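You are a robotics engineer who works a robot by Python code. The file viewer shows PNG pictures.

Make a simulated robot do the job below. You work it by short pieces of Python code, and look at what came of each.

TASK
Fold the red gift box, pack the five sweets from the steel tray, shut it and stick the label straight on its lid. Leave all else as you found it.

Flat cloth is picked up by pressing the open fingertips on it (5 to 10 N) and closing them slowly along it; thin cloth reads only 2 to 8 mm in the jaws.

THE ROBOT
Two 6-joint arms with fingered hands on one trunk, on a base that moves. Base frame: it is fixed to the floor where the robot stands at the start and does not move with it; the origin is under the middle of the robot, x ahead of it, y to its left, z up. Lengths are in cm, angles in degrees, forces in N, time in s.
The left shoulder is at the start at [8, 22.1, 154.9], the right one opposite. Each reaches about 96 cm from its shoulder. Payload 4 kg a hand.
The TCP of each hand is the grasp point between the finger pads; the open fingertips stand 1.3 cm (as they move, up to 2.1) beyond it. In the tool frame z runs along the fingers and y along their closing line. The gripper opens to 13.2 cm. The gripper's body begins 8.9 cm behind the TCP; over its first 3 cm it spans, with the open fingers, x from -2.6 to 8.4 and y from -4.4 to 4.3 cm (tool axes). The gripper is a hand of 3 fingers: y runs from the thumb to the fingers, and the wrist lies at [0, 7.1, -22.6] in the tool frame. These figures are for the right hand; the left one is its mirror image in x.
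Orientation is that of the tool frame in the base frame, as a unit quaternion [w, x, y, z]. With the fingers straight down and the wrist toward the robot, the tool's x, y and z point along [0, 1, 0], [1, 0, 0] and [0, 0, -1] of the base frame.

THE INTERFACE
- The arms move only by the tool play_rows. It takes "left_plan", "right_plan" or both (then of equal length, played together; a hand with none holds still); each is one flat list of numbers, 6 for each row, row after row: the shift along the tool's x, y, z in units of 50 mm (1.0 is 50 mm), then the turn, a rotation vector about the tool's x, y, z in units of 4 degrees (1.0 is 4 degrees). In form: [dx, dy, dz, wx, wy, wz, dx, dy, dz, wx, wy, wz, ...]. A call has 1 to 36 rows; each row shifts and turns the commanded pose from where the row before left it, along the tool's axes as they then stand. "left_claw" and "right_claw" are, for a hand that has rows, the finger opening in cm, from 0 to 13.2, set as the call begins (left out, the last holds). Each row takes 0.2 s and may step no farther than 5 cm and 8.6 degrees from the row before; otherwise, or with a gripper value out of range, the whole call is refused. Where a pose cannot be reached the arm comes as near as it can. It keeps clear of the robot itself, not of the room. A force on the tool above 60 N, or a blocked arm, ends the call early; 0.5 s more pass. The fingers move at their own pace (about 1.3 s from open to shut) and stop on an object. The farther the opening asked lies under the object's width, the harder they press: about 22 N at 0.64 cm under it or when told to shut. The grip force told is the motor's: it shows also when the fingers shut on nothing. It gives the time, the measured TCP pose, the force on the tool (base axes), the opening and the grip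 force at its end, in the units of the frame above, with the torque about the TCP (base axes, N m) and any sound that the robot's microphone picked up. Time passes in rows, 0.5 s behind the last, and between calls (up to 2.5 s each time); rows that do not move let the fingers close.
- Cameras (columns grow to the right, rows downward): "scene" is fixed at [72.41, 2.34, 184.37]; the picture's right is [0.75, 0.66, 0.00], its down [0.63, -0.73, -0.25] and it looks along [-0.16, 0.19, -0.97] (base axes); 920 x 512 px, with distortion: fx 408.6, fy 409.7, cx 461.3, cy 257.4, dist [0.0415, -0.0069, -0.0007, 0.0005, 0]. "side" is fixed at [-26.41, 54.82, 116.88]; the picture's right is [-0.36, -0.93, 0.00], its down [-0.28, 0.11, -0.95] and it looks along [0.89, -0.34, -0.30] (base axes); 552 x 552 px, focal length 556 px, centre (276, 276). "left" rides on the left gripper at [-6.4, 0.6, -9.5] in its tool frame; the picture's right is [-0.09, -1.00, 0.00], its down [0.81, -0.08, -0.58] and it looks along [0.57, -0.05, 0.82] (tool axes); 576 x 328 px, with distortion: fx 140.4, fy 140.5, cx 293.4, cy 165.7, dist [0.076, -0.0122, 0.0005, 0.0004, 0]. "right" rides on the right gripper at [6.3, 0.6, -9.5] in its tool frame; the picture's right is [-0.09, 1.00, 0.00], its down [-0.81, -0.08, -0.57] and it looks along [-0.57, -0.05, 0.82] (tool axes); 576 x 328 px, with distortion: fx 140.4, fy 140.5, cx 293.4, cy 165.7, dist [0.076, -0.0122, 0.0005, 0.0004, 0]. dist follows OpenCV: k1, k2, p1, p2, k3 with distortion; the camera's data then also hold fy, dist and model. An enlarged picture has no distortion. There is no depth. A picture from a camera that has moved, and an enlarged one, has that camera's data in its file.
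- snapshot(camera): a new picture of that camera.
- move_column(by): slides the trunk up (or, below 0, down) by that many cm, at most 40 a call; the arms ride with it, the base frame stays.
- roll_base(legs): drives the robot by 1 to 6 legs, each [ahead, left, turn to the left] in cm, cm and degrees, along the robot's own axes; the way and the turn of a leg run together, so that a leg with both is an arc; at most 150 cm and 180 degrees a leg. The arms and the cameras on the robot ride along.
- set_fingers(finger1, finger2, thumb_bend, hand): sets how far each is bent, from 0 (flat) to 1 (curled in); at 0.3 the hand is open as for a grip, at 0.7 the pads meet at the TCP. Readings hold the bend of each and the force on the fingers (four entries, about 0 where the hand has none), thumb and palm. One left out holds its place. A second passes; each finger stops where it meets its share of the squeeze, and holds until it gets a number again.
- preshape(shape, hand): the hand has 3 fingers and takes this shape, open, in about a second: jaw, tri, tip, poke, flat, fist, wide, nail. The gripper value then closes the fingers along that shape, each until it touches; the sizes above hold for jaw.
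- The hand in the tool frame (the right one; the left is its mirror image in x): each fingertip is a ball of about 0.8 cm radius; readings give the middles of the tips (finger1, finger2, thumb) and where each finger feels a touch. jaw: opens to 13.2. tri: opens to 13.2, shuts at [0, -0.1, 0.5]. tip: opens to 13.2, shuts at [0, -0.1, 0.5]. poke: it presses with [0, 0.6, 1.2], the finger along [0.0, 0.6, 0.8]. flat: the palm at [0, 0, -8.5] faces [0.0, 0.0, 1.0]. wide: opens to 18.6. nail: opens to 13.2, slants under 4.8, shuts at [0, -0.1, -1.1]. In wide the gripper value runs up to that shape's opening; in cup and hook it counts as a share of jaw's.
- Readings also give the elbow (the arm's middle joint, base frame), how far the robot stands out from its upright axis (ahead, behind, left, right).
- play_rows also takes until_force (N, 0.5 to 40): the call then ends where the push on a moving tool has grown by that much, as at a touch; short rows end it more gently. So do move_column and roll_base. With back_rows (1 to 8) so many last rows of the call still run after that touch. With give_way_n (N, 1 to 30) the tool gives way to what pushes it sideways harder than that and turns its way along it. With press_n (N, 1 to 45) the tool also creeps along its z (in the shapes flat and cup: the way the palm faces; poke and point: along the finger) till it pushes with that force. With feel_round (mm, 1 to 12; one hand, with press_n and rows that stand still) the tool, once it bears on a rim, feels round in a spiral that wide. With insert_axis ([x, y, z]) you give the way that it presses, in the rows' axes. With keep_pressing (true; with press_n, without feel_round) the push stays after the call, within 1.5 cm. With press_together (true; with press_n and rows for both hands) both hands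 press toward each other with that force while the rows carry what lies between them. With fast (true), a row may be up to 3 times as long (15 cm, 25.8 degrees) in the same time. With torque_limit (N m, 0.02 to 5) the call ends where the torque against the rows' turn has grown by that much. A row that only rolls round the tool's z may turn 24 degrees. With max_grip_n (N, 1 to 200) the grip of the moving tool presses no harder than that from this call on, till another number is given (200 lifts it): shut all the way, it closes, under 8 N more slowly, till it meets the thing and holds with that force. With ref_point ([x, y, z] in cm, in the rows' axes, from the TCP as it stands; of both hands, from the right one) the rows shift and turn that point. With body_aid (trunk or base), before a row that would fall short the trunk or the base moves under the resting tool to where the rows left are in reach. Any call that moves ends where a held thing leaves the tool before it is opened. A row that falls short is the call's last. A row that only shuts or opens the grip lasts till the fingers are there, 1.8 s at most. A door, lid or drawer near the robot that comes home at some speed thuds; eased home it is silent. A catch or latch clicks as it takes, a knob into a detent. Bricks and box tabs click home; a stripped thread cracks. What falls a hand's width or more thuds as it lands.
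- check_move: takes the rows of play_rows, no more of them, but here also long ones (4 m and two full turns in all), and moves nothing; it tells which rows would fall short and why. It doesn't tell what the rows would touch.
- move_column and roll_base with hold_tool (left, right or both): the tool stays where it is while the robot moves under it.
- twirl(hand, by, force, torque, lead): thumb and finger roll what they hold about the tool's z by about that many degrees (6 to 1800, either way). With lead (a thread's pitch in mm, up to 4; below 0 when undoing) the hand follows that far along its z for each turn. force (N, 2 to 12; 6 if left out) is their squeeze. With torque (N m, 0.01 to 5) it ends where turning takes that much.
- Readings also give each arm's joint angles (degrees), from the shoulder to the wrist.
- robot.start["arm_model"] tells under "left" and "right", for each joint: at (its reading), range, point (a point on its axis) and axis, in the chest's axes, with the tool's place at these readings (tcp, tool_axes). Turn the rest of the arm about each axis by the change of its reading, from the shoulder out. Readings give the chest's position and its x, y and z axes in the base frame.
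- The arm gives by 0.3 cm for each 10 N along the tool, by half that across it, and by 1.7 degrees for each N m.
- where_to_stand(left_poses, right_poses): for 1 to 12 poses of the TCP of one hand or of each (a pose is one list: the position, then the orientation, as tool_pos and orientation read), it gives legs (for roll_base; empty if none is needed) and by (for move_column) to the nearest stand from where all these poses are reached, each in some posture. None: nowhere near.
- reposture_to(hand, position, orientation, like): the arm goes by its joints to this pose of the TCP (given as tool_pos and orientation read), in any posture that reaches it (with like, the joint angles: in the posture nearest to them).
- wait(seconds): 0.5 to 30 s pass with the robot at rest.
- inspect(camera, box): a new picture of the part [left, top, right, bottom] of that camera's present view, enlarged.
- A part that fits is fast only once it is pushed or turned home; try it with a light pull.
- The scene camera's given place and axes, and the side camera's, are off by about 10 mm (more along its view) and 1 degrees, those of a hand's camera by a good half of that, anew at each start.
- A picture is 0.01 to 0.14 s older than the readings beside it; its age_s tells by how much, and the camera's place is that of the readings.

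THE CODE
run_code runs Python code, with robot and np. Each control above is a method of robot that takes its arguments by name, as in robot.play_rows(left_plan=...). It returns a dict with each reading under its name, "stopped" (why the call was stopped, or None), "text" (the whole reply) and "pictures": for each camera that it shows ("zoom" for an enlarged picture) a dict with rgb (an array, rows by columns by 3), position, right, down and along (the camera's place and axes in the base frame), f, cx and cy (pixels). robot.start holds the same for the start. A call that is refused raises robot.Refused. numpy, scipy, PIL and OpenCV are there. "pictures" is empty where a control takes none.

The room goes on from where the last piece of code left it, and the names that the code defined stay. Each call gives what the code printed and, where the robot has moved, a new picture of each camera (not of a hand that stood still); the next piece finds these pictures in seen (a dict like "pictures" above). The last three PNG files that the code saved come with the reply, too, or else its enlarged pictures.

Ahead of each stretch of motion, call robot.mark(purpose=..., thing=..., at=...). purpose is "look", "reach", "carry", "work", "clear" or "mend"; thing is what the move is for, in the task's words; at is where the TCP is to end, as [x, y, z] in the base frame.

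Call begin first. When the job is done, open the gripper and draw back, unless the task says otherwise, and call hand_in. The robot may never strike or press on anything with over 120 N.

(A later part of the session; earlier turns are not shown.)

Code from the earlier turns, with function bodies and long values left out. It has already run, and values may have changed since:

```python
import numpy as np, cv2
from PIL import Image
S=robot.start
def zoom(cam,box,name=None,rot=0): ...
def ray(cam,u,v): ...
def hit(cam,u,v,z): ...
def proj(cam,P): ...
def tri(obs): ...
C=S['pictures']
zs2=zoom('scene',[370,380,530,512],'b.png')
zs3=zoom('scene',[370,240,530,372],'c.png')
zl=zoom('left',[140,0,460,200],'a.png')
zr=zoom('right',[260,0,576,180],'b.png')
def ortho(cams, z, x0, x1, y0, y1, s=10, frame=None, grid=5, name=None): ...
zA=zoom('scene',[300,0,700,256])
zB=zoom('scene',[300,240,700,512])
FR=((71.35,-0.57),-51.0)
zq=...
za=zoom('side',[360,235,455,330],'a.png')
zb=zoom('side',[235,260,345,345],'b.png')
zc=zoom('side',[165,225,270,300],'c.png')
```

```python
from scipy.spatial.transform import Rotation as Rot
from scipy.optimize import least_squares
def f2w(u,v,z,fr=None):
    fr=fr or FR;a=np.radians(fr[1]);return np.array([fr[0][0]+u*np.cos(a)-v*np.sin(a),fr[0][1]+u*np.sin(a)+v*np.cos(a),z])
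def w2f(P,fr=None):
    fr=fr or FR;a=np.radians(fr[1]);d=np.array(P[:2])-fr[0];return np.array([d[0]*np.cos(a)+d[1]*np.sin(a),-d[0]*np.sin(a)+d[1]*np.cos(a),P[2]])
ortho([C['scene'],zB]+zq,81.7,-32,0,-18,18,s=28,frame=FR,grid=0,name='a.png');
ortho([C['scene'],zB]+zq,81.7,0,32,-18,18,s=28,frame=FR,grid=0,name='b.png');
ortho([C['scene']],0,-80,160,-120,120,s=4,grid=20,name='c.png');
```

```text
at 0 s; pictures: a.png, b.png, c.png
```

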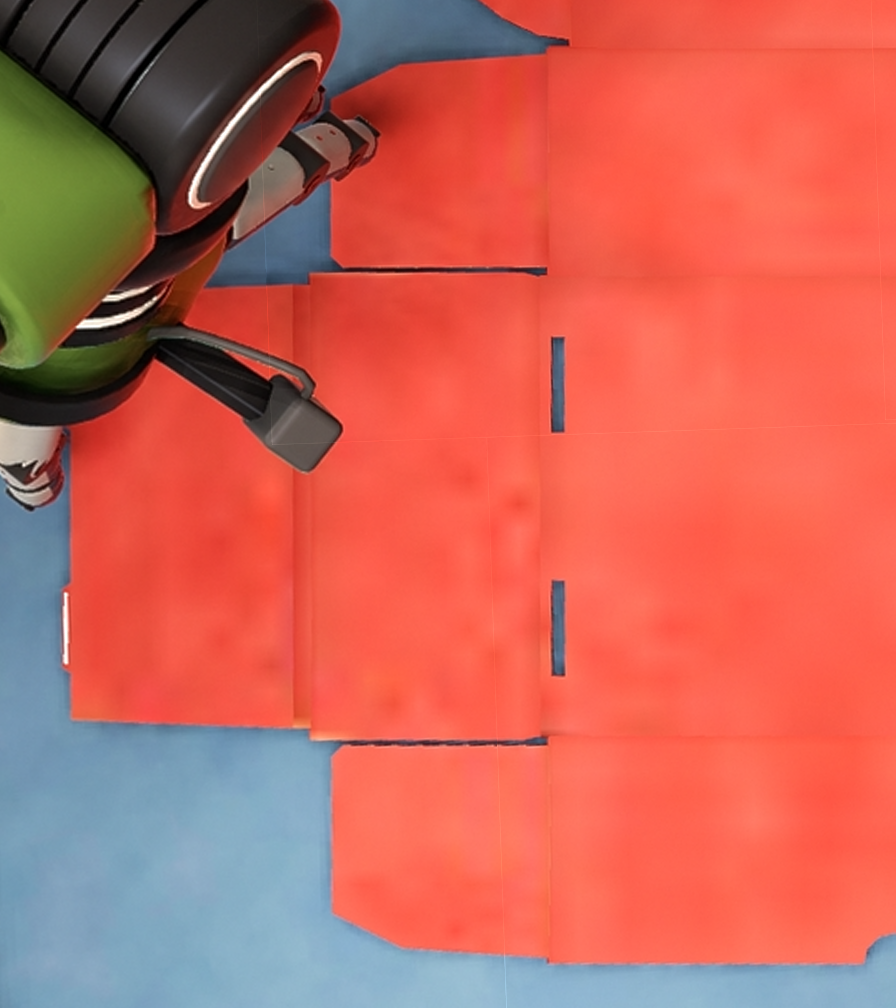

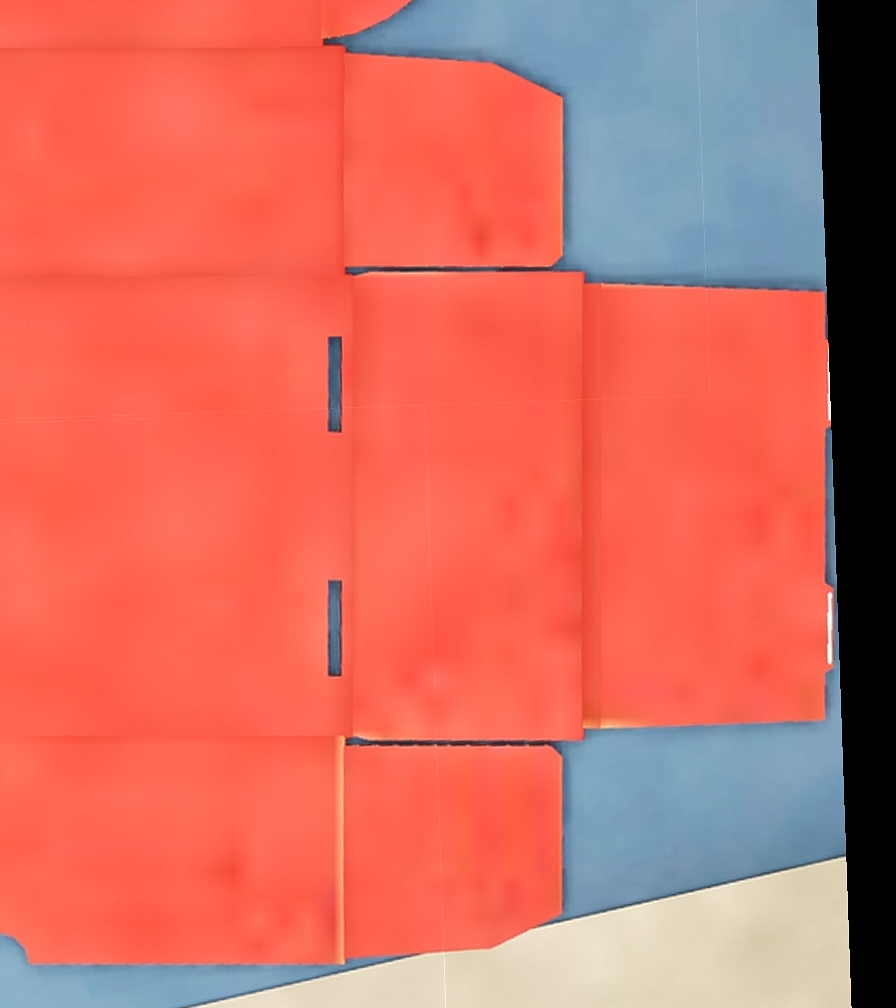

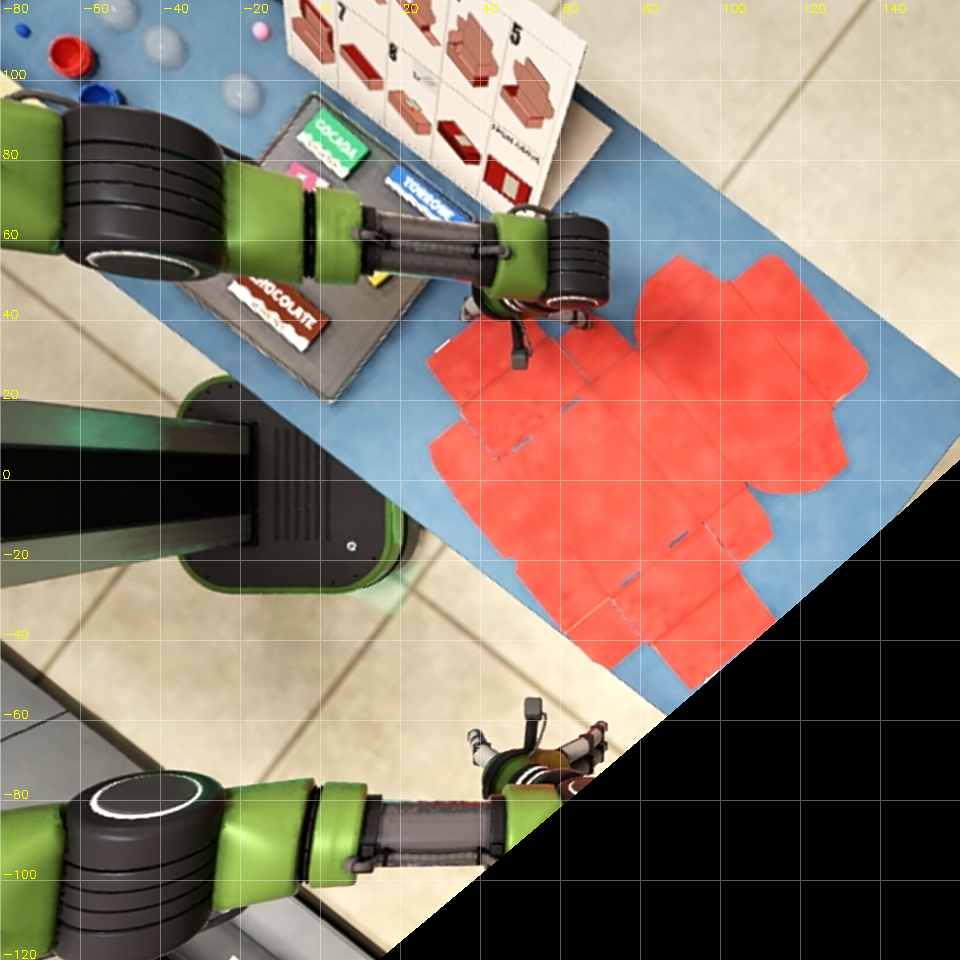

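```python
def oa(px,py): return proj(C['scene'],f2w(-32+px/28,18-py/28,81.7))[0]
def ob(px,py): return proj(C['scene'],f2w(px/28,18-py/28,81.7))[0]
def oc(px,py): return proj(C['scene'],f2w(-36+px/15,46-py/15,81.7))[0]
sc=C['scene']
pts={
'FLear_a':[('scene',sc,oa(332,912)),('side',za,(149,502))],
'FLear_b':[('scene',sc,oa(404,947)),('side',za,(217,484))],
'FW_l':[('scene',sc,oa(549,964)),('side',za,(289,432))],
'notch_l':[('scene',sc,oa(865,964)),('side',za,(389,324))],
'notch_r':[('scene',sc,ob(29,964)),('side',za,(407,306))],
'FW_r':[('scene',sc,ob(345,964)),('side',za,(487,222)),('right',zr,(87,55))],
'FRear_b':[('scene',sc,ob(491,947)),('side',za,(506,178))],
'FRear_a':[('scene',sc,ob(562,912)),('side',za,(497,162)),('right',zr,(178,134))],
'RI_f':[('scene',sc,ob(825,719)),('side',za,(379,86)),('right',zr,(321,161))],
'RI_b':[('scene',sc,ob(825,292)),('side',za,(40,43))],
'RO_f':[('scene',sc,ob(583,740)),('side',za,(338,137)),('right',zr,(267,66))],
'slotRF_a':[('scene',sc,ob(341,581)),('side',za,(130,169))],
'slotRF_b':[('scene',sc,ob(341,676)),('side',za,(215,180))],
'slotLB_a':[('scene',sc,oa(565,337)),('side',zb,(321,200))],
'slotLB_b':[('scene',sc,oa(565,432)),('side',zb,(399,214))],
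'LI_f':[('scene',sc,oa(71,719)),('side',zb,(447,426)),('left',zl,(499,146))],
'LI_b':[('side',zb,(42,338)),('left',zl,(310,248))],
'LO_b':[('scene',sc,oa(310,272)),('side',zb,(151,262)),('left',zl,(243,170))],
'BLear_a':[('scene',sc,oa(331,99)),('side',zb,(23,227)),('left',zl,(177,206))],
'BLear_b':[('scene',sc,oa(402,64)),('side',zb,(34,201))],
'lidL_a':[('scene',sc,oc(257,253)),('side',zc,(99,363))],
'lidL_b':[('scene',sc,oc(257,340)),('side',zc,(218,385))],
'lid_l':[('scene',sc,oc(365,205)),('side',zc,(146,304))],
'tabR':[('scene',sc,(669,492)),('side',zc,(294,103))],
'tabF':[('side',za,(502,60)),('right',zr,(310,255))],
}
zt=zoom('scene',[630,460,700,512]);Image.fromarray(zt['rgb']).save('a.png')
zf=zoom('side',[230,215,310,295],'b.png')
zg=zoom('scene',[440,230,530,310],'c.png')
print(proj(zf,[[60.87+7.34,22.41-1.19,91.2],[60.87+7.39,22.41+1.21,91.18],[60.87-7.55,22.38,91.27]]))
print(proj(zg,[[60.87+7.34,22.41-1.19,91.2],[60.87+7.39,22.41+1.21,91.18],[60.87-7.55,22.38,91.27]]))
```

```text
[[215.97532419 208.79573622]
 [130.93440798 217.09937448]
 [383.35509319 357.57306694]]
[[563.86185377 367.48877904]
 [607.08200347 319.1712035 ]
 [274.26853423  83.88310745]]
at 0 s; pictures: a.png, b.png, c.png
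```

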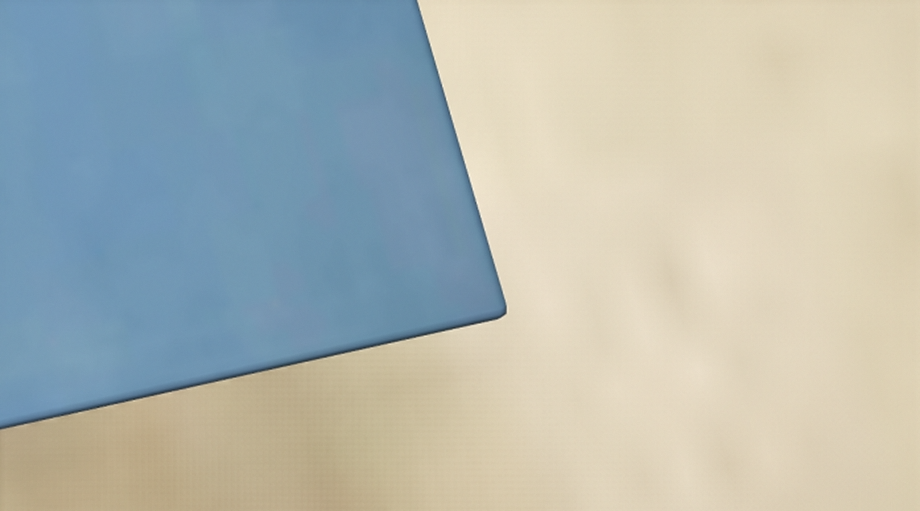

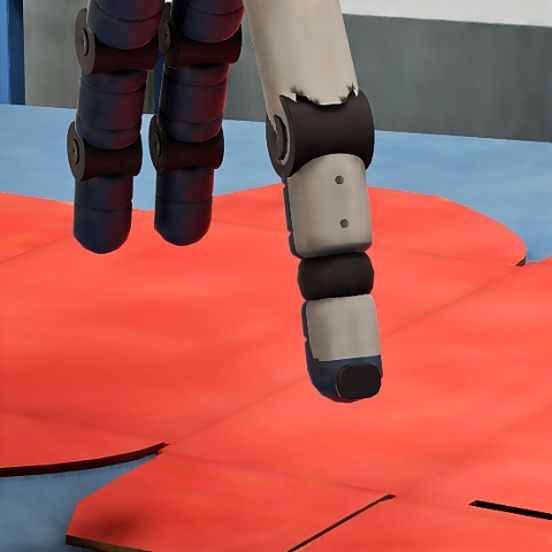

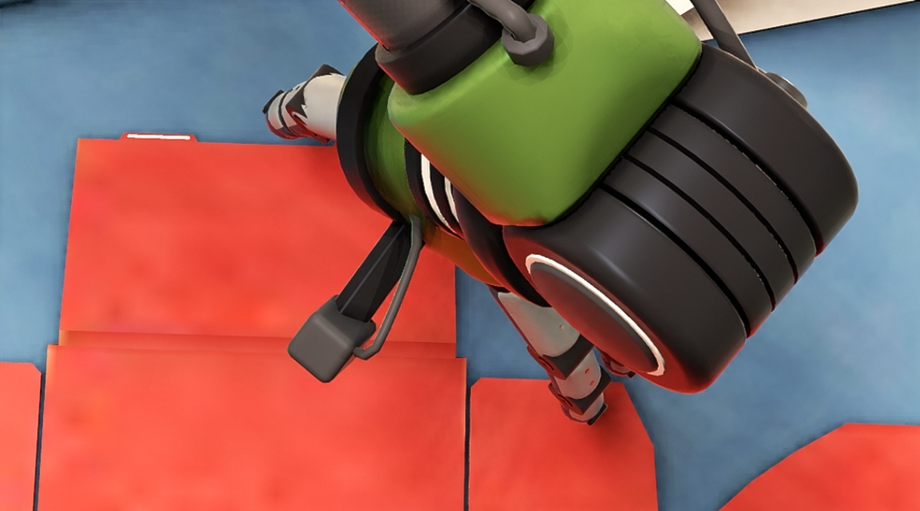

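```python
zh=zoom('side',[455,130,545,220],'a.png')
zi=zoom('scene',[270,420,370,512],'b.png')
def qR(q): return Rot.from_quat([q[1],q[2],q[3],q[0]]).as_matrix()
def tips(r,h):
    return np.array(r[h+'_tool_pos'])+np.array(r[h+'_fingertips'])@qR(r[h+'_orientation']).T
print(tips(S,'right'));print(proj(zh,tips(S,'right')));print(proj(zi,tips(S,'right')))
```

```text
[[ 70.28921346 -27.60078654  96.44783704]
 [ 70.31925829 -30.02074171  96.48121746]
 [ 55.42944172 -28.83055828  96.62059485]]
[[ 91.70350603 425.88888203]
 [146.49298892 420.67208199]
 [439.49320174 492.50039308]]
[[633.80576197 329.73892603]
 [584.20941062 389.48830346]
 [308.71728885  55.77088036]]
at 0 s; pictures: a.png, b.png
```

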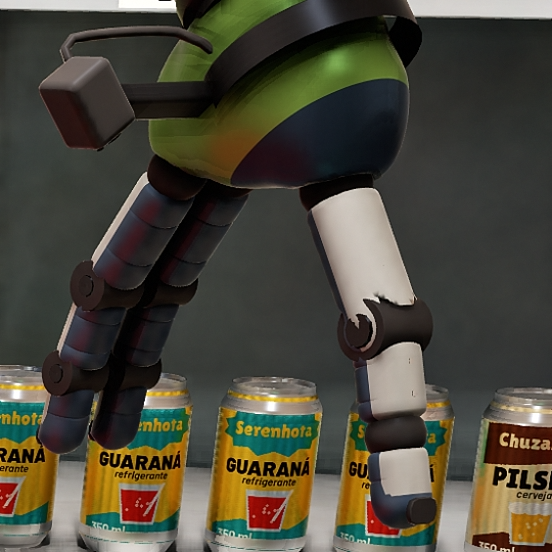

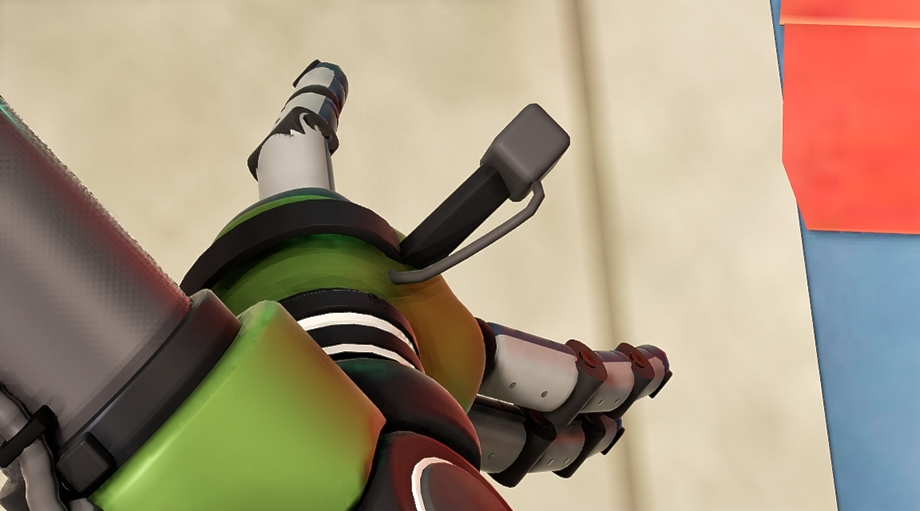

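```python
tl=tips(S,'left');tr=tips(S,'right')
known=[('side',zf,(183,217),tl[0]),('side',zf,(102,225),tl[1]),('side',zf,(342,366),tl[2]),
('scene',zg,(585,405),tl[0]),('scene',zg,(283,118),tl[2]),
('side',zh,(62,430),tr[0]),('side',zh,(114,425),tr[1]),('side',zh,(402,497),tr[2]),
('scene',zi,(648,366),tr[0]),('scene',zi,(600,428),tr[1]),('scene',zi,(326,82),tr[2])]
pts['tabR']=[('scene',zt,(506,314)),('side',zc,(294,103))]
def corr(cam,p):
    c=dict(cam);R=Rot.from_rotvec(np.radians(p[3:6])).as_matrix()
    c['position']=np.array(cam['position'])+p[:3]
    for k in('right','down','along'): c[k]=R@np.array(cam[k])
    return c
names=['scene','side','left','right'];sig={'scene':1,'side':1,'left':.55,'right':.55}
keys=list(pts)
X0=np.array([tri([(c,*p) for _,c,p in pts[k]])[0] for k in keys])
def res(x):
    cp={n:x[6*i:6*i+6] for i,n in enumerate(names)};X=x[25:].reshape(-1,3);zt_=x[24];r=[]
    for n in names: r+=list(cp[n]/sig[n]/0.7)
    def e(n,c,p,P,s):
        c=corr(c,cp[n]);d=np.linalg.norm(P-c['position'])
        return list((proj(c,P)[0]-p)/c['f']*d/s)
    for k,P in zip(keys,X):
        for n,c,p in pts[k]: r+=e(n,c,p,P,0.06 if n in('scene','side') else 0.1)
        if k.startswith('slot'): r.append((P[2]-zt_-0.2)/0.03)
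        if k.startswith('tab'): r.append((P[2]-zt_+0.1)/0.1)
    for n,c,p,P in known: r+=e(n,c,p,P,0.12)
    return np.array(r)
sol=least_squares(res,np.r_[np.zeros(24),81.5,X0.ravel()],loss='soft_l1')
x=sol.x;CP={n:x[6*i:6*i+6] for i,n in enumerate(names)}
np.set_printoptions(precision=2,suppress=True,linewidth=160)
print(CP,x[24],sol.cost,np.abs(sol.fun).max())
for k,P in zip(keys,x[25:].reshape(-1,3)): print(k,P,w2f(P),round(P[2]-x[24],2))
XP=dict(zip(keys,x[25:].reshape(-1,3)))
```

```text
{'scene': array([-0.62,  0.37,  0.07,  0.09,  0.37,  0.05]), 'side': array([-0.82, -0.47,  0.43,  0.04,  0.03, -0.1 ]), 'left': array([-0.27,  0.69, -0.12,  0.17,  0.01,  0.25]), 'right': array([ 0.23,  0.05, -0.89,  0.02, -0.05,  0.07])} 82.11644304995606 20.24638887842869 3.914236687523276
FLear_a [46.12  6.39 82.26] [-21.29 -15.23  82.26] 0.14
FLear_b [46.77  3.65 82.17] [-18.75 -16.45  82.17] 0.05
FW_l [49.57 -0.73 82.18] [-13.58 -17.03  82.18] 0.06
notch_l [56.68 -9.46 82.25] [ -2.33 -16.99  82.25] 0.13
notch_r [ 58.02 -11.12  82.25] [ -0.19 -17.    82.25] 0.13
FW_r [ 65.08 -19.81  82.2 ] [ 11.01 -16.98  82.2 ] 0.08
FRear_b [ 68.84 -23.45  82.44] [ 16.2  -16.35  82.44] 0.33
FRear_a [ 71.36 -24.72  82.26] [ 18.77 -15.19  82.26] 0.14
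RI_f [ 82.59 -27.57  82.25] [28.06 -8.25 82.25] 0.14
RI_b [ 94.36 -18.01  82.25] [28.03  6.9  82.25] 0.13
RO_f [ 76.63 -21.38  82.23] [19.5  -8.99 82.23] 0.11
slotRF_a [ 75.58 -11.13  82.31] [10.87 -3.36 82.31] 0.19
slotRF_b [ 72.97 -13.26  82.32] [10.88 -6.73 82.32] 0.2
slotLB_a [67.28 12.86 82.32] [-13.     5.28  82.32] 0.2
slotLB_b [64.65 10.73 82.32] [-13.     1.91  82.32] 0.2
LI_f [45.61 17.96 82.3 ] [-30.61  -8.34  82.3 ] 0.19
LI_b [57.34 27.51 82.31] [-30.64   6.78  82.31] 0.2
LO_b [63.36 21.37 82.22] [-22.08   7.59  82.22] 0.11
BLear_a [68.6  24.64 82.29] [-21.32  13.73  82.29] 0.18
BLear_b [71.14 23.41 82.38] [-18.77  14.93  82.38] 0.27
lidL_a [80.74 32.77 82.34] [-20.    28.28  82.34] 0.23
lidL_b [76.27 29.15 82.38] [-20.    22.52  82.38] 0.26
lid_l [87.72 29.23 82.4 ] [-12.86  31.48  82.4 ] 0.28
tabR [123.49  12.78  82.02] [22.44 48.92 82.02] -0.1
tabF [ 85.24 -35.9   81.99] [ 36.2  -11.44  81.99] -0.12
at 0 s; pictures: none, as the robot has not moved
```

```python
AM=S['arm_model']
def fk(h,q,chest=None,full=False):
    m=AM[h];R=np.eye(3);t=np.zeros(3);P=[]
    for i in range(7):
        p=np.array(m['point'][i]);P.append(R@p+t)
        if i==2: continue
        a=np.array(m['axis'][i]);a=a/np.linalg.norm(a)
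        Ri=Rot.from_rotvec(a*np.radians(q[i]-m['at'][i])).as_matrix()
        t=t+R@(p-Ri@p);R=R@Ri
    pos=R@np.array(m['tcp'])+t;Rt=R@np.array(m['tool_axes']).T
    if chest is not None:
        cp,cR=chest;pos=cp+cR@pos;Rt=cR@Rt;P=[cp+cR@p for p in P]
    return (pos,Rt,P) if full else (pos,Rt)
def chest_of(r): return np.array(r['chest position']),np.array(r['chest axes']).T
for h in('left','right'):
    print(fk(h,S[h+'_joint angles'],chest_of(S)),S[h+'_tool_pos'])
# refined box frame
c1=(XP['slotRF_a']+XP['slotRF_b'])/2;c2=(XP['slotLB_a']+XP['slotLB_b'])/2
print((c1+c2)/2)
for a,b in(('FW_l','FW_r'),('LI_f','RI_f'),('LI_b','RI_b')):
    d=XP[b]-XP[a];print(np.degrees(np.arctan2(d[1],d[0])),np.linalg.norm(d))
def cam(c,n): return corr(c,CP[n])
print(robot.check_move(right_plan=[0,0,0,0,0,0]))
```

```text
(array([60.43, 22.34, 91.92]), array([[ 0.,  1.,  0.],
       [ 1., -0., -0.],
       [-0.,  0., -1.]])) [60.87, 22.41, 91.69]
(array([ 62.48, -28.82,  97.26]), array([[ 0.,  1.,  0.],
       [ 1., -0.,  0.],
       [ 0.,  0., -1.]])) [62.9, -28.81, 97.01]
[70.12 -0.2  82.32]
-50.881432762867654 24.591091455677272
-50.911950917505415 58.66436054422884
-50.881319249847905 58.67679313786002
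{'stopped': None, 'text': 'every row is in reach\nright fingertips at the last pose, as now bent (base frame): [[70.1, -27.6, 96.7], [70.1, -30.0, 96.7], [55.2, -28.8, 96.8]]', 'every row is in reach': '', 'right fingertips at the last pose, as now bent (base frame)': [[70.1, -27.6, 96.7], [70.1, -30.0, 96.7], [55.2, -28.8, 96.8]], 'pictures': {}}
at 0 s; pictures: scene, side
```

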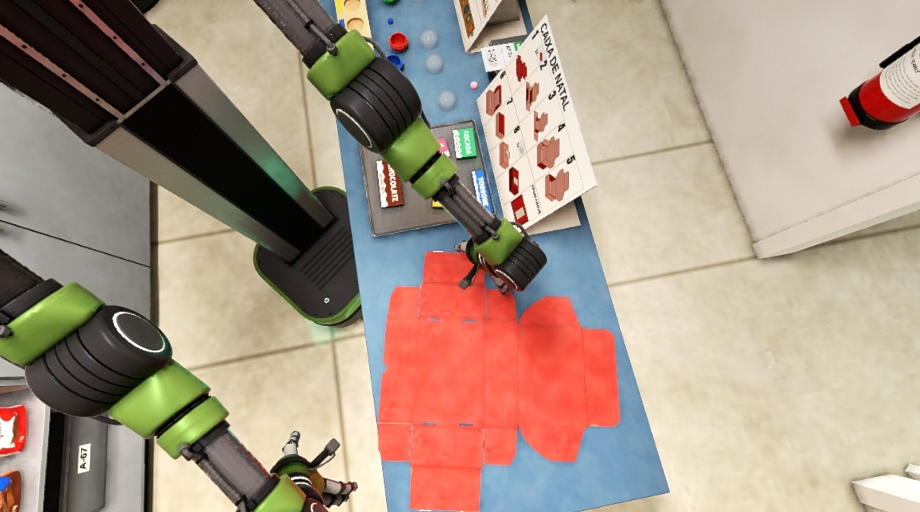

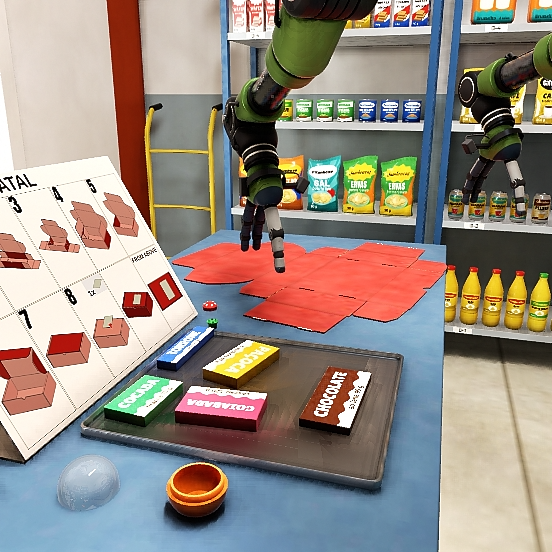

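```python
FR=((70.12,-0.2),-50.89);ZT=82.1
def Rz(a): return Rot.from_euler('z',a,degrees=True).as_matrix()
def Rx(a): return Rot.from_euler('x',a,degrees=True).as_matrix()
def Ry(a): return Rot.from_euler('y',a,degrees=True).as_matrix()
R0=np.array([[-1,0,0],[0,1,0],[0,0,-1.]])   # box frame: tool y along +v, z down
def ori(yaw=0,pitch=0,roll=0):
    # yaw ccw; pitch>0: fingers point toward tool +y side; roll>0: fingers point toward tool +x
    return Rz(yaw)@R0@Rx(-pitch)@Ry(roll)
def B(p,R=None,fr=None):
    fr=fr or FR
    P=f2w(p[0],p[1],p[2]+ZT,fr)
    return P if R is None else (P,Rz(fr[1])@R)
def toB(P,fr=None):
    x=w2f(P,fr);x[2]-=ZT;return x
def rv(a,ang):
    K=np.array([[0,-a[2],a[1]],[a[2],0,-a[0]],[-a[1],a[0],0]]);return np.eye(3)+np.sin(ang)*K+(1-np.cos(ang))*K@K
_AM={h:(np.array(AM[h]['point']),np.array([np.array(a)/max(np.linalg.norm(a),1e-9) for a in AM[h]['axis']]),np.array(AM[h]['at']),np.array(AM[h]['tcp']),np.array(AM[h]['tool_axes']).T,np.array(AM[h]['range'])) for h in AM}
IDX=[0,1,3,4,5,6]
def fkj(h,q):
    p,a,at,tcp,TA,rg=_AM[h];R=np.eye(3);t=np.zeros(3);Ps=[];As=[]
    for i in IDX:
        Ps.append(R@p[i]+t);As.append(R@a[i])
        Ri=rv(a[i],np.radians(q[i]-at[i]));t=t+R@(p[i]-Ri@p[i]);R=R@Ri
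    pos=R@tcp+t;Ps=np.array(Ps);As=np.array(As)
    return pos,R@TA,np.vstack([np.cross(As,pos-Ps).T,As.T*20]),Ps
def ik(h,P,R,chest,q0,it=40):
    cp,cR=chest;P=cR.T@(P-cp);R=cR.T@R;q=np.array(q0,float)
    for k in range(it):
        p,Rt,J,_=fkj(h,q)
        e=np.r_[P-p,20*Rot.from_matrix(R@Rt.T).as_rotvec()]
        if np.linalg.norm(e)<0.02: break
        d=np.degrees(J.T@np.linalg.solve(J@J.T+0.3*np.eye(6),e))
        d*=min(1,25/np.abs(d).max());q[IDX]+=d
    rg=_AM[h][5];mar=np.minimum(q-rg[:,0],rg[:,1]-q)[IDX].min()
    return q,np.linalg.norm(e),mar
def stand(u,v,z,head=0):
    return f2w(u,v,z),Rz(FR[1]+90+head)
for D,z in((48,155),(48,145),(42,150),(55,145)):
  ch=stand(0,-D,z);print('D',D,'z',z)
  for pos in((0,-16,1),(15,0,5),(-5,0,5),(10,24,1)):
    out=[]
    for sg in(1,-1):
        q=AM['right']['at']
        for y in range(0,181,30):
            q,e,m=ik('right',*B(pos,ori(sg*y)),ch,q)
            out.append((sg*y,int(m) if e<.1 else None))
    print(pos,sorted(set(out),key=lambda a:a[0]))
```

```text
D 48 z 155
(0, -16, 1) [(-180, -76), (-150, -32), (-120, 27), (-90, 54), (-60, 35), (-30, 18), (0, 6), (30, 0), (60, 1), (90, 8), (120, 21), (150, 38), (180, 53)]
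(15, 0, 5) [(-180, -25), (-150, 25), (-120, 50), (-90, 30), (-60, 14), (-30, 3), (0, -2), (30, -1), (60, 6), (90, 19), (120, 37), (150, 50), (180, 9)]
(-5, 0, 5) [(-180, -59), (-150, -14), (-120, 33), (-90, 49), (-60, 32), (-30, 19), (0, 13), (30, 13), (60, 12), (90, 16), (120, 28), (150, 44), (180, 43)]
(10, 24, 1) [(-180, None), (-150, None), (-120, None), (-90, None), (-60, None), (-30, None), (0, None), (30, None), (60, None), (90, None), (120, None), (150, None), (180, None)]
D 48 z 145
(0, -16, 1) [(-180, -65), (-150, -27), (-120, 19), (-90, 39), (-60, 22), (-30, 4), (0, -9), (30, -17), (60, -16), (90, -7), (120, 7), (150, 26), (180, 39)]
(15, 0, 5) [(-180, -21), (-150, 18), (-120, 36), (-90, 17), (-60, 0), (-30, -13), (0, -20), (30, -18), (60, -8), (90, 6), (120, 24), (150, 41), (180, 5)]
(-5, 0, 5) [(-180, -50), (-150, -13), (-120, 25), (-90, 35), (-60, 17), (-30, 2), (0, -8), (30, -13), (60, -10), (90, -1), (120, 13), (150, 31), (180, 34)]
(10, 24, 1) [(-180, -27), (-150, 27), (-120, None), (-90, None), (-60, None), (-30, None), (0, None), (30, None), (60, None), (90, None), (120, None), (150, 10), (180, -12)]
D 42 z 150
(0, -16, 1) [(-180, -80), (-150, -44), (-120, 10), (-90, 43), (-60, 33), (-30, 14), (0, 0), (30, -8), (60, -9), (90, -3), (120, 9), (150, 26), (180, 44)]
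(15, 0, 5) [(-180, -26), (-150, 20), (-120, 43), (-90, 23), (-60, 5), (-30, -7), (0, -14), (30, -13), (60, -4), (90, 9), (120, 28), (150, 43), (180, 10)]
(-5, 0, 5) [(-180, -59), (-150, -20), (-120, 23), (-90, 42), (-60, 24), (-30, 7), (0, -3), (30, -9), (60, -7), (90, 0), (120, 14), (150, 32), (180, 43)]
(10, 24, 1) [(-180, -30), (-150, 25), (-120, 30), (-90, None), (-60, None), (-30, None), (0, None), (30, None), (60, None), (90, None), (120, None), (150, -14), (180, -23)]
D 55 z 145
(0, -16, 1) [(-180, -55), (-150, -15), (-120, 27), (-90, 38), (-60, 19), (-30, 2), (0, -9), (30, -15), (60, -12), (90, -2), (120, 13), (150, 31), (180, 39)]
(15, 0, 5) [(-180, -19), (-150, 20), (-120, 37), (-90, 20), (-60, 3), (-30, -8), (0, -14), (30, -12), (60, -3), (90, 10), (120, 27), (150, 39), (180, 3)]
(-5, 0, 5) [(-180, -46), (-150, -7), (-120, 31), (-90, 36), (-60, 20), (-30, 7), (0, 0), (30, 0), (60, 0), (90, 7), (120, 20), (150, 37), (180, 30)]
(10, 24, 1) [(-180, None), (-150, None), (-120, None), (-90, None), (-60, None), (-30, None), (0, None), (30, None), (60, None), (90, None), (120, None), (150, None), (180, None)]
at 0 s; pictures: none, as the robot has not moved
```

```python
from scipy.spatial.transform import Slerp
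ST=dict(S)
def upd(r,show=True):
    global ST
    if 'left_tool_pos' in r or 'right_tool_pos' in r: ST.update({k:v for k,v in r.items() if k!='pictures'})
    if show: brief(r)
    return r
def pose(h): return np.array(ST[h+'_tool_pos'],float),qR(ST[h+'_orientation'])
def poseB(h):
    P,R=pose(h);return toB(P),Rz(-FR[1])@R
def tipsB(h): return np.array([toB(p) for p in tips(ST,h)])
def forceB(h): return Rz(-FR[1])@np.array(ST[h+'_force'])
KN=set(S.keys())
def brief(r):
    print('t',r.get('time_s'),'stopped:',r.get('stopped'))
    for h in('left','right'):
        print(' ',h,'tcp',poseB(h)[0],'F',forceB(h),'open',ST[h+'_opening'],'grip',ST[h+'_finger_force'],'ff',ST[h+'_finger forces'],'q',np.round(ST[h+'_joint angles']).astype(int))
    for k,v in r.items():
        if k not in KN: print('   ',k,':',v)
def interp(P0,R0_,wps,step=3.0,astep=6.5):
    out=[]
    for w in wps:
        P1,R1=w[0],w[1];s=w[2] if len(w)>2 else step
        d=np.linalg.norm(P1-P0);rv_=Rot.from_matrix(R0_.T@R1).as_rotvec();a=np.degrees(np.linalg.norm(rv_))
        n=max(1,int(np.ceil(max(d/s,a/astep)-1e-6)))
        for i in range(1,n+1): out.append((P0+(P1-P0)*i/n,R0_@Rot.from_rotvec(rv_*i/n).as_matrix()))
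        P0,R0_=P1,R1
    return out
def resample(start,ps,n):
    L=[start]+ps;out=[]
    for i in range(1,n+1):
        t=i*len(ps)/n;k=min(int(t),len(ps)-1);f=t-k
        (Pa,Ra),(Pb,Rb)=L[k],L[k+1]
        out.append((Pa+(Pb-Pa)*f,Ra@Rot.from_rotvec(Rot.from_matrix(Ra.T@Rb).as_rotvec()*f).as_matrix()))
    return out
def torows(start,ps):
    P,R=start;rows=[]
    for P1,R1 in ps:
        rows+=list(R.T@(P1-P)/5)+list(np.degrees(Rot.from_matrix(R.T@R1).as_rotvec())/4);P,R=P1,R1
    return [float(x) for x in rows]
def margins(h,ps,chest=None,q=None):
    chest=chest or chest_of(ST);q=ST[h+'_joint angles'] if q is None else q;ms=[];es=[];dq=0
    for P,R in ps:
        q1,e,m=ik(h,P,R,chest,q);dq=max(dq,np.abs(q1-np.array(q)).max());q=q1;ms.append(m);es.append(e)
    return dict(margin=round(min(ms),1),at=int(np.argmin(ms)),n=len(ps),err=round(max(es),2),dq=round(dq,1),q=np.round(q).astype(int))
def plan(left=None,right=None,step=3.0,astep=6.5):
    ps={}
    for h,w in(('left',left),('right',right)):
        if w is not None: ps[h]=interp(*pose(h),[B(x[0],x[1])+tuple(x[2:]) for x in w],step,astep)
    n=max(len(p) for p in ps.values())
    return {h:(p if len(p)==n else resample(pose(h),p,n)) for h,p in ps.items()}
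def chk(left=None,right=None,step=3.0,astep=6.5):
    ps=plan(left,right,step,astep)
    for h,p in ps.items(): print(h,margins(h,p))
    n=len(next(iter(ps.values())))
    if n>36: ps={h:resample(pose(h),p,36) for h,p in ps.items()}
    print(robot.check_move(**{h+'_plan':torows(pose(h),p) for h,p in ps.items()})['text'])
def go(left=None,right=None,step=3.0,astep=6.5,hold=0,show=True,**kw):
    ps=plan(left,right,step,astep)
    rows={h:torows(pose(h),p)+[0.]*6*hold for h,p in ps.items()}
    n=len(next(iter(rows.values())))//6
    for i in range(0,n,36):
        r=robot.play_rows(**{h+'_plan':x[6*i:6*(i+36)] for h,x in rows.items()},**kw);upd(r,show=False)
        if r['stopped']: break
    if show: brief(r)
    return r
def mark(purpose,thing,p): robot.mark(purpose=purpose,thing=thing,at=[float(x) for x in B(p)])
def leg_to(x,y,th):
    x0,y0,t0=ST['robot x, y, heading'];d=(Rz(-t0)@np.array([x-x0,y-y0,0]))[:2];a=np.radians(th-t0)
    k=1 if abs(a)<1e-6 else (a/2)/np.sin(a/2)
    t=(Rz(-np.degrees(a/2))@np.r_[d,0])[:2]*k
    return [float(t[0]),float(t[1]),float(th-t0)]
P=B((0,-46,0));leg=leg_to(P[0],P[1],FR[1]+90);print(leg,P)
mark('reach','red gift box',(-6,0,1))
r=upd(robot.roll_base(legs=[leg]));print(r['robot x, y, heading'])
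```

```text
[22.861741770647463, -39.59914720333624, 39.21] [ 34.43 -29.22  82.1 ]
t 2.6 stopped: None
  left tcp [-22.24  14.78   9.39] F [ 0.  0. -1.] open 13.17 grip 0.0 ff [0.0, 0.0, 0.0, 0.0, 0.0, 0.0] q [   0   47    0   18    0 -105    0]
  right tcp [28.98 16.83 14.9 ] F [-0.01  0.14  0.  ] open 13.19 grip 0.0 ff [0.0, 0.0, 0.0, 0.0, 0.0, 0.1] q [   6   46    0   31   -4 -117   -7]
[34.32, -29.23, 39.2]
at 3 s; pictures: scene, right, left, side
```

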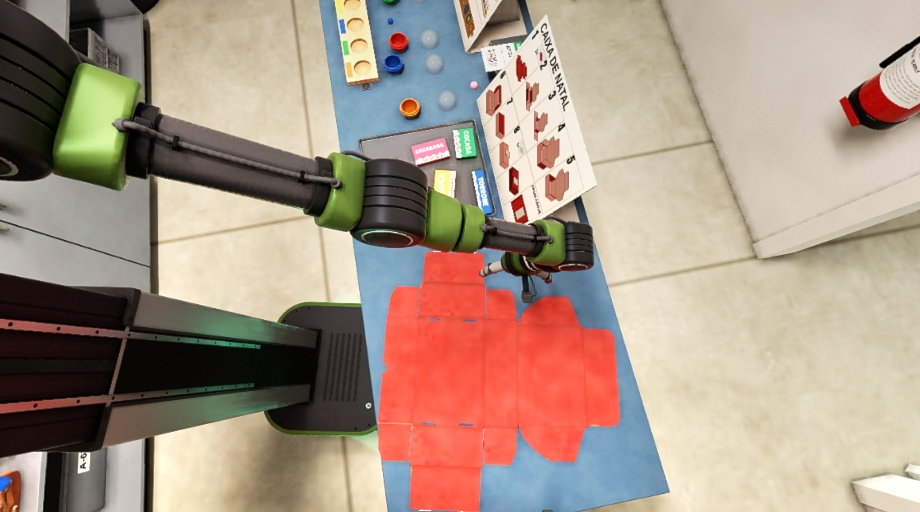

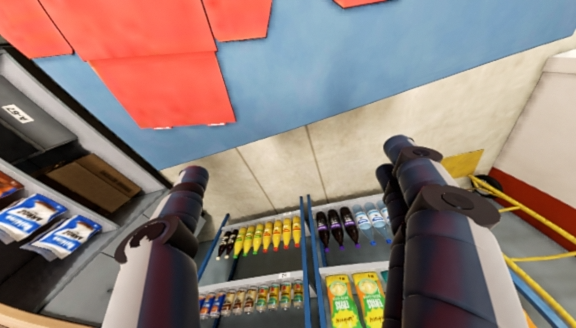

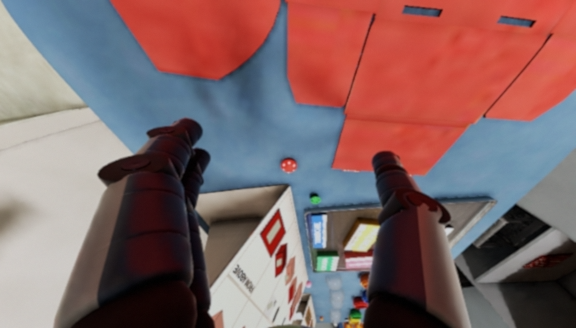

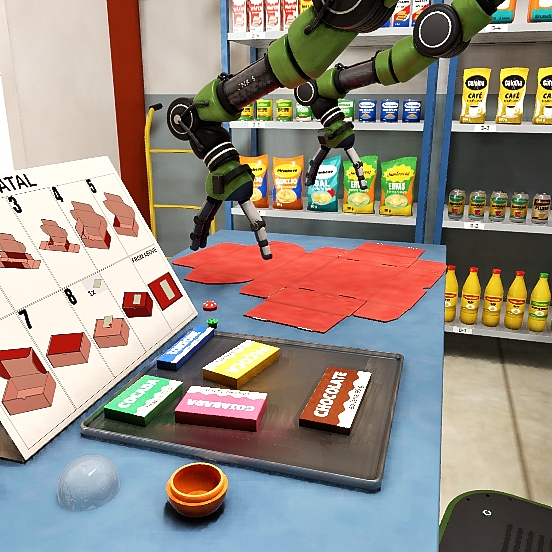

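```python
L=[((-7,0,3),ori(70,0))];Rr=[((7,-15.5,4),ori(0,15))]
chk(L,Rr)
mark('reach','red gift box: front wall',(7,-15.5,4))
upd(robot.preshape(shape='nail',hand='right'),show=False)
r=go(L,Rr,left_claw=0.6,right_claw=4.0)
print(ST['right_fingertips'],ST['left_fingertips'],ST['right_bend'])
def zat(camn,p,half,name=None,rot=0):
    c=cam(C[camn],camn) if camn in('scene','side') else robot.snapshot(camera=camn)['pictures'][camn]
    uv=proj(c,B(p))[0];H,W=c['rgb'].shape[:2]
    hw=half*(W/H)
    z=zoom(camn,[max(0,uv[0]-hw),max(0,uv[1]-half),min(W,uv[0]+hw),min(H,uv[1]+half)],name,rot)
    return cam(z,camn)
z1=zat('side',(7,-15.5,9),55,'a.png')
```

```text
left {'margin': np.float64(3.7), 'at': 3, 'n': 14, 'err': np.float64(0.0), 'dq': np.float64(9.4), 'q': array([-11,   7,   0,  71,  40, -87,  76])}
right {'margin': np.float64(-10.2), 'at': 3, 'n': 14, 'err': np.float64(0.01), 'dq': np.float64(11.9), 'q': array([ -33,  -14,    0,   97,   14, -104,   34])}
right hand would fall short: row 1, 2, 3, 4, 5, 6, 7, 8, 9, 10, 11, 12, 13, 14 (row 1: joint 5 at its end (1 is at the shoulder); short by 2.7 cm and 1.0 degrees; another posture of the arm reaches the last pose; with body_aid the robot looks for a place from which the rows are in reach)
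left fingertips at the last pose, as now bent (base frame): [[64.0, 12.4, 85.0], [61.7, 11.6, 84.9], [67.7, -2.1, 85.1]]
right fingertips at the last pose, as now bent (base frame): [[67.0, -10.0, 87.7], [68.5, -11.9, 87.7], [56.6, -20.0, 83.9]]
t 4.5 stopped: None
  left tcp [-21.32  13.4    9.14] F [-1.1 -0.4 -0.9] open 7.67 grip 0.0 ff [0.0, 0.1, 0.1, 0.0, 0.0, 0.0] q [   0   41    0   29    4 -110    5]
  right tcp [28.73 16.54 14.75] F [ 0.01 -0.14  0.2 ] open 7.12 grip 0.0 ff [0.1, 0.0, 0.1, 0.1, 0.0, 0.1] q [   6   46    0   30   -4 -116   -7]
    right hand out of reach, approached as far as the arm can : row 1 (row 1: joint 5 at its end (1 is at the shoulder); short by 2.7 cm and 1.0 degrees)
    left joints allow a turn about the tool's z of : [180.0, -170.0]
    right joints allow a turn about the tool's z of : [180.0, -160.0]
[[1.2, 4.4, 0.41], [-1.15, 4.43, 0.39], [0.05, -4.5, 0.37]] [[-1.2, 4.65, 0.64], [1.17, 4.69, 0.59], [-0.02, -4.68, 0.44]] [0.48, 0.48, 0.48]
at 5 s; pictures: scene, right, left, side, a.png
```

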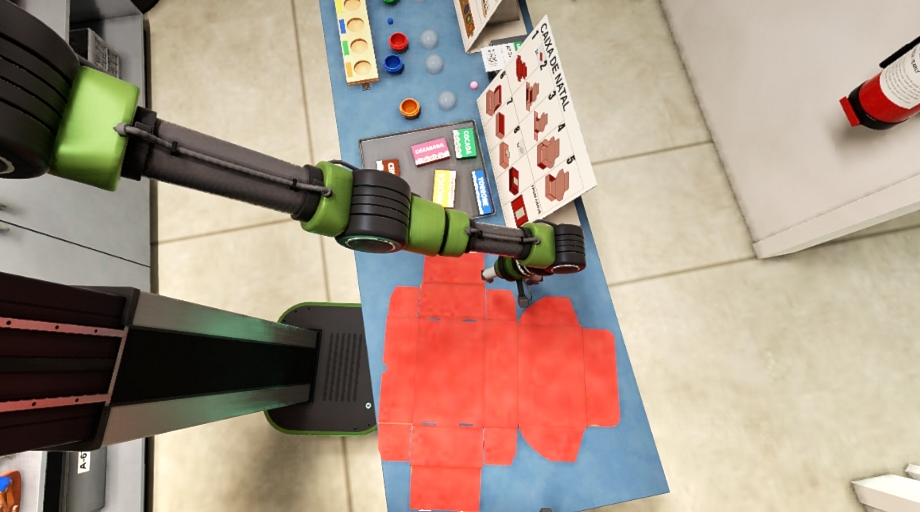

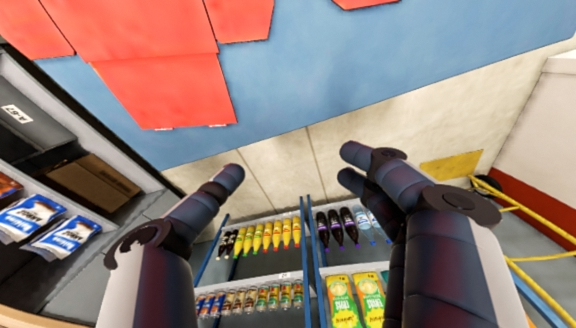

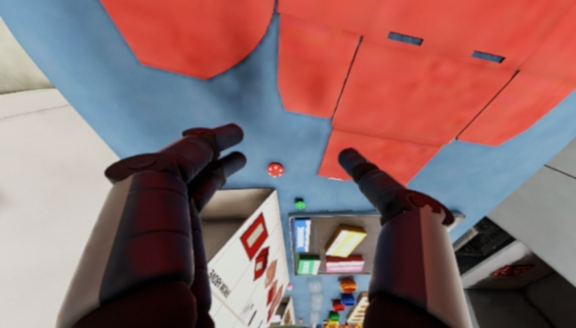

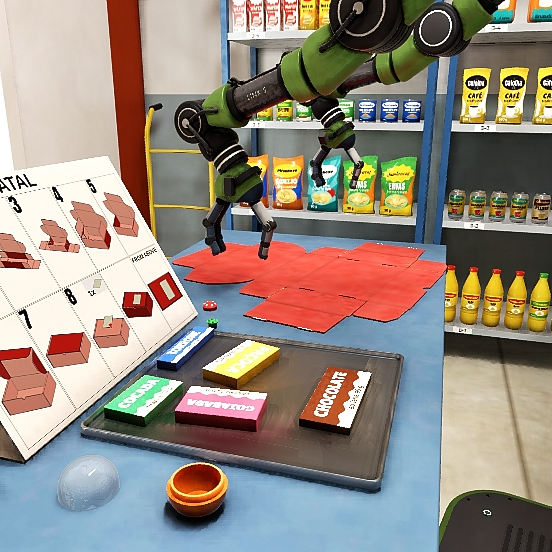

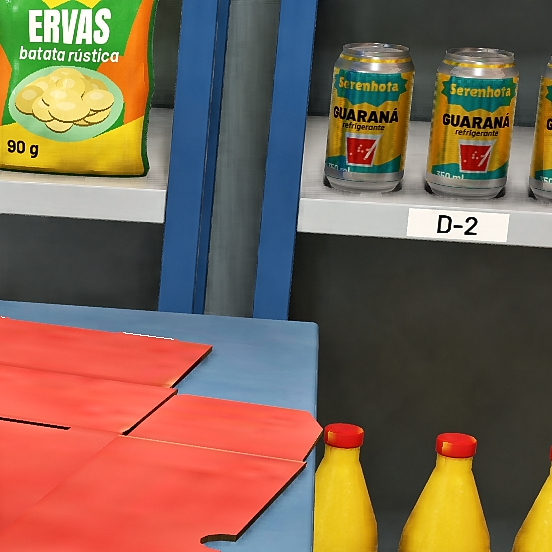

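```python
def go(left=None,right=None,step=3.0,astep=6.5,hold=0,show=True,force=False,**kw):
    ps=plan(left,right,step,astep)
    if not force:
        n=len(next(iter(ps.values())))
        pc=ps if n<=36 else {h:resample(pose(h),p,36) for h,p in ps.items()}
        t=robot.check_move(**{h+'_plan':torows(pose(h),p) for h,p in pc.items()})['text']
        if 'every row is in reach' not in t:
            for h,p in ps.items(): print(h,margins(h,p))
            raise RuntimeError('not moved: '+t)
    rows={h:torows(pose(h),p)+[0.]*6*hold for h,p in ps.items()}
    n=len(next(iter(rows.values())))//6
    for i in range(0,n,36):
        r=robot.play_rows(**{h+'_plan':x[6*i:6*(i+36)] for h,x in rows.items()},**kw);upd(r,show=False)
        if r['stopped'] or any('out of reach' in k for k in r): break
    if show: brief(r)
    return r
L=[((-7,0,3),ori(70,0))];Rr=[((26,12.5,12.5),ori(0,15)),((7,-15.5,4),ori(0,15))]
r=go(L,Rr,left_claw=0.6,right_claw=4.0)
print(ST['right_fingertips'],ST['left_fingertips'],ST['right_bend'])
z1=zat('side',(7,-15.5,9),45,'a.png')
```

```text
left {'margin': np.float64(3.3), 'at': 2, 'n': 15, 'err': np.float64(0.0), 'dq': np.float64(5.2), 'q': array([-12,   8,   0,  71,  40, -86,  76])}
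right {'margin': np.float64(-3.3), 'at': 0, 'n': 15, 'err': np.float64(0.02), 'dq': np.float64(16.7), 'q': array([ -33,  -14,    0,   97,   14, -104,   33])}
Traceback (most recent call last):
  File "code17", line 19, in <module>
    r=go(L,Rr,left_claw=0.6,right_claw=4.0)
  File "code17", line 10, in go
    raise RuntimeError('not moved: '+t)
RuntimeError: not moved: right hand would fall short: row 1, 2, 3, 4, 5, 6, 7, 8, 9, 10, 11, 12, 13, 14, 15 (row 1: joint 5 at its end (1 is at the shoulder); short by 1.7 cm and 5.0 degrees; another posture of the arm reaches the last pose; with body_aid the robot looks for a place from which the rows are in reach)
left fingertips at the last pose, as now bent (base frame): [[66.2, 6.9, 84.7], [64.0, 6.1, 84.7], [66.1, 3.7, 84.8]]
right fingertips at the last pose, as now bent (base frame): [[63.5, -13.1, 88.1], [65.0, -14.9, 88.1], [59.8, -17.6, 86.7]]
at 5 s; pictures: scene, right, left, side
```

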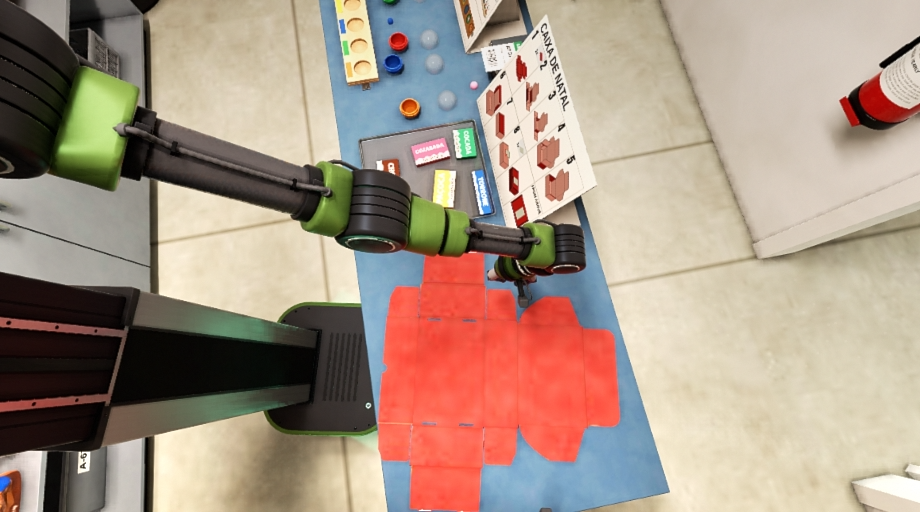

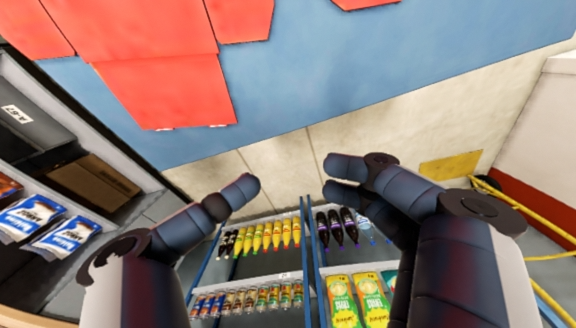

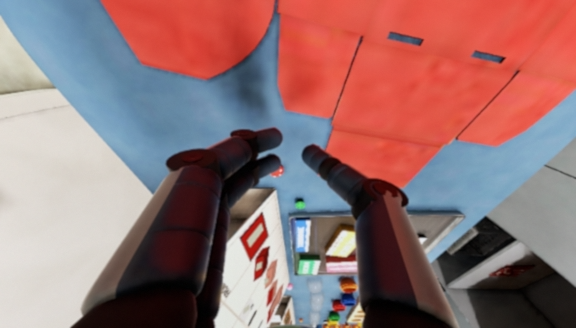

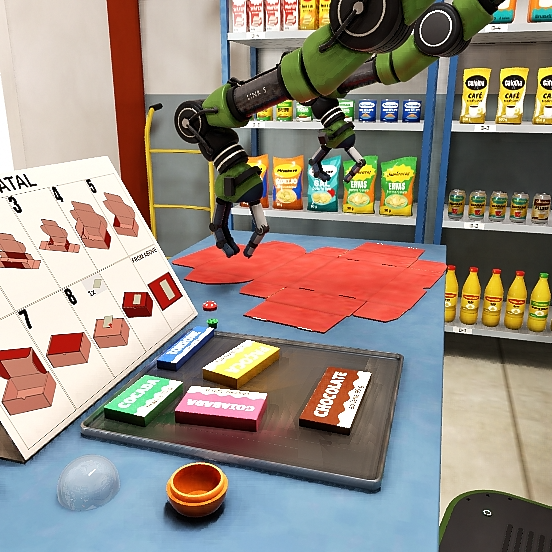

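```python
r=robot.snapshot(camera='side');print(r['text'][:600])
z1=zat('side',(28.7,16.5,21),38,'a.png')
z2=zat('side',(-21.3,13.4,16),52,'b.png')
z3=zat('side',(28.7,16.5,16),20,'c.png')
```

```text
taken
at 5 s; pictures: a.png, b.png, c.png
```

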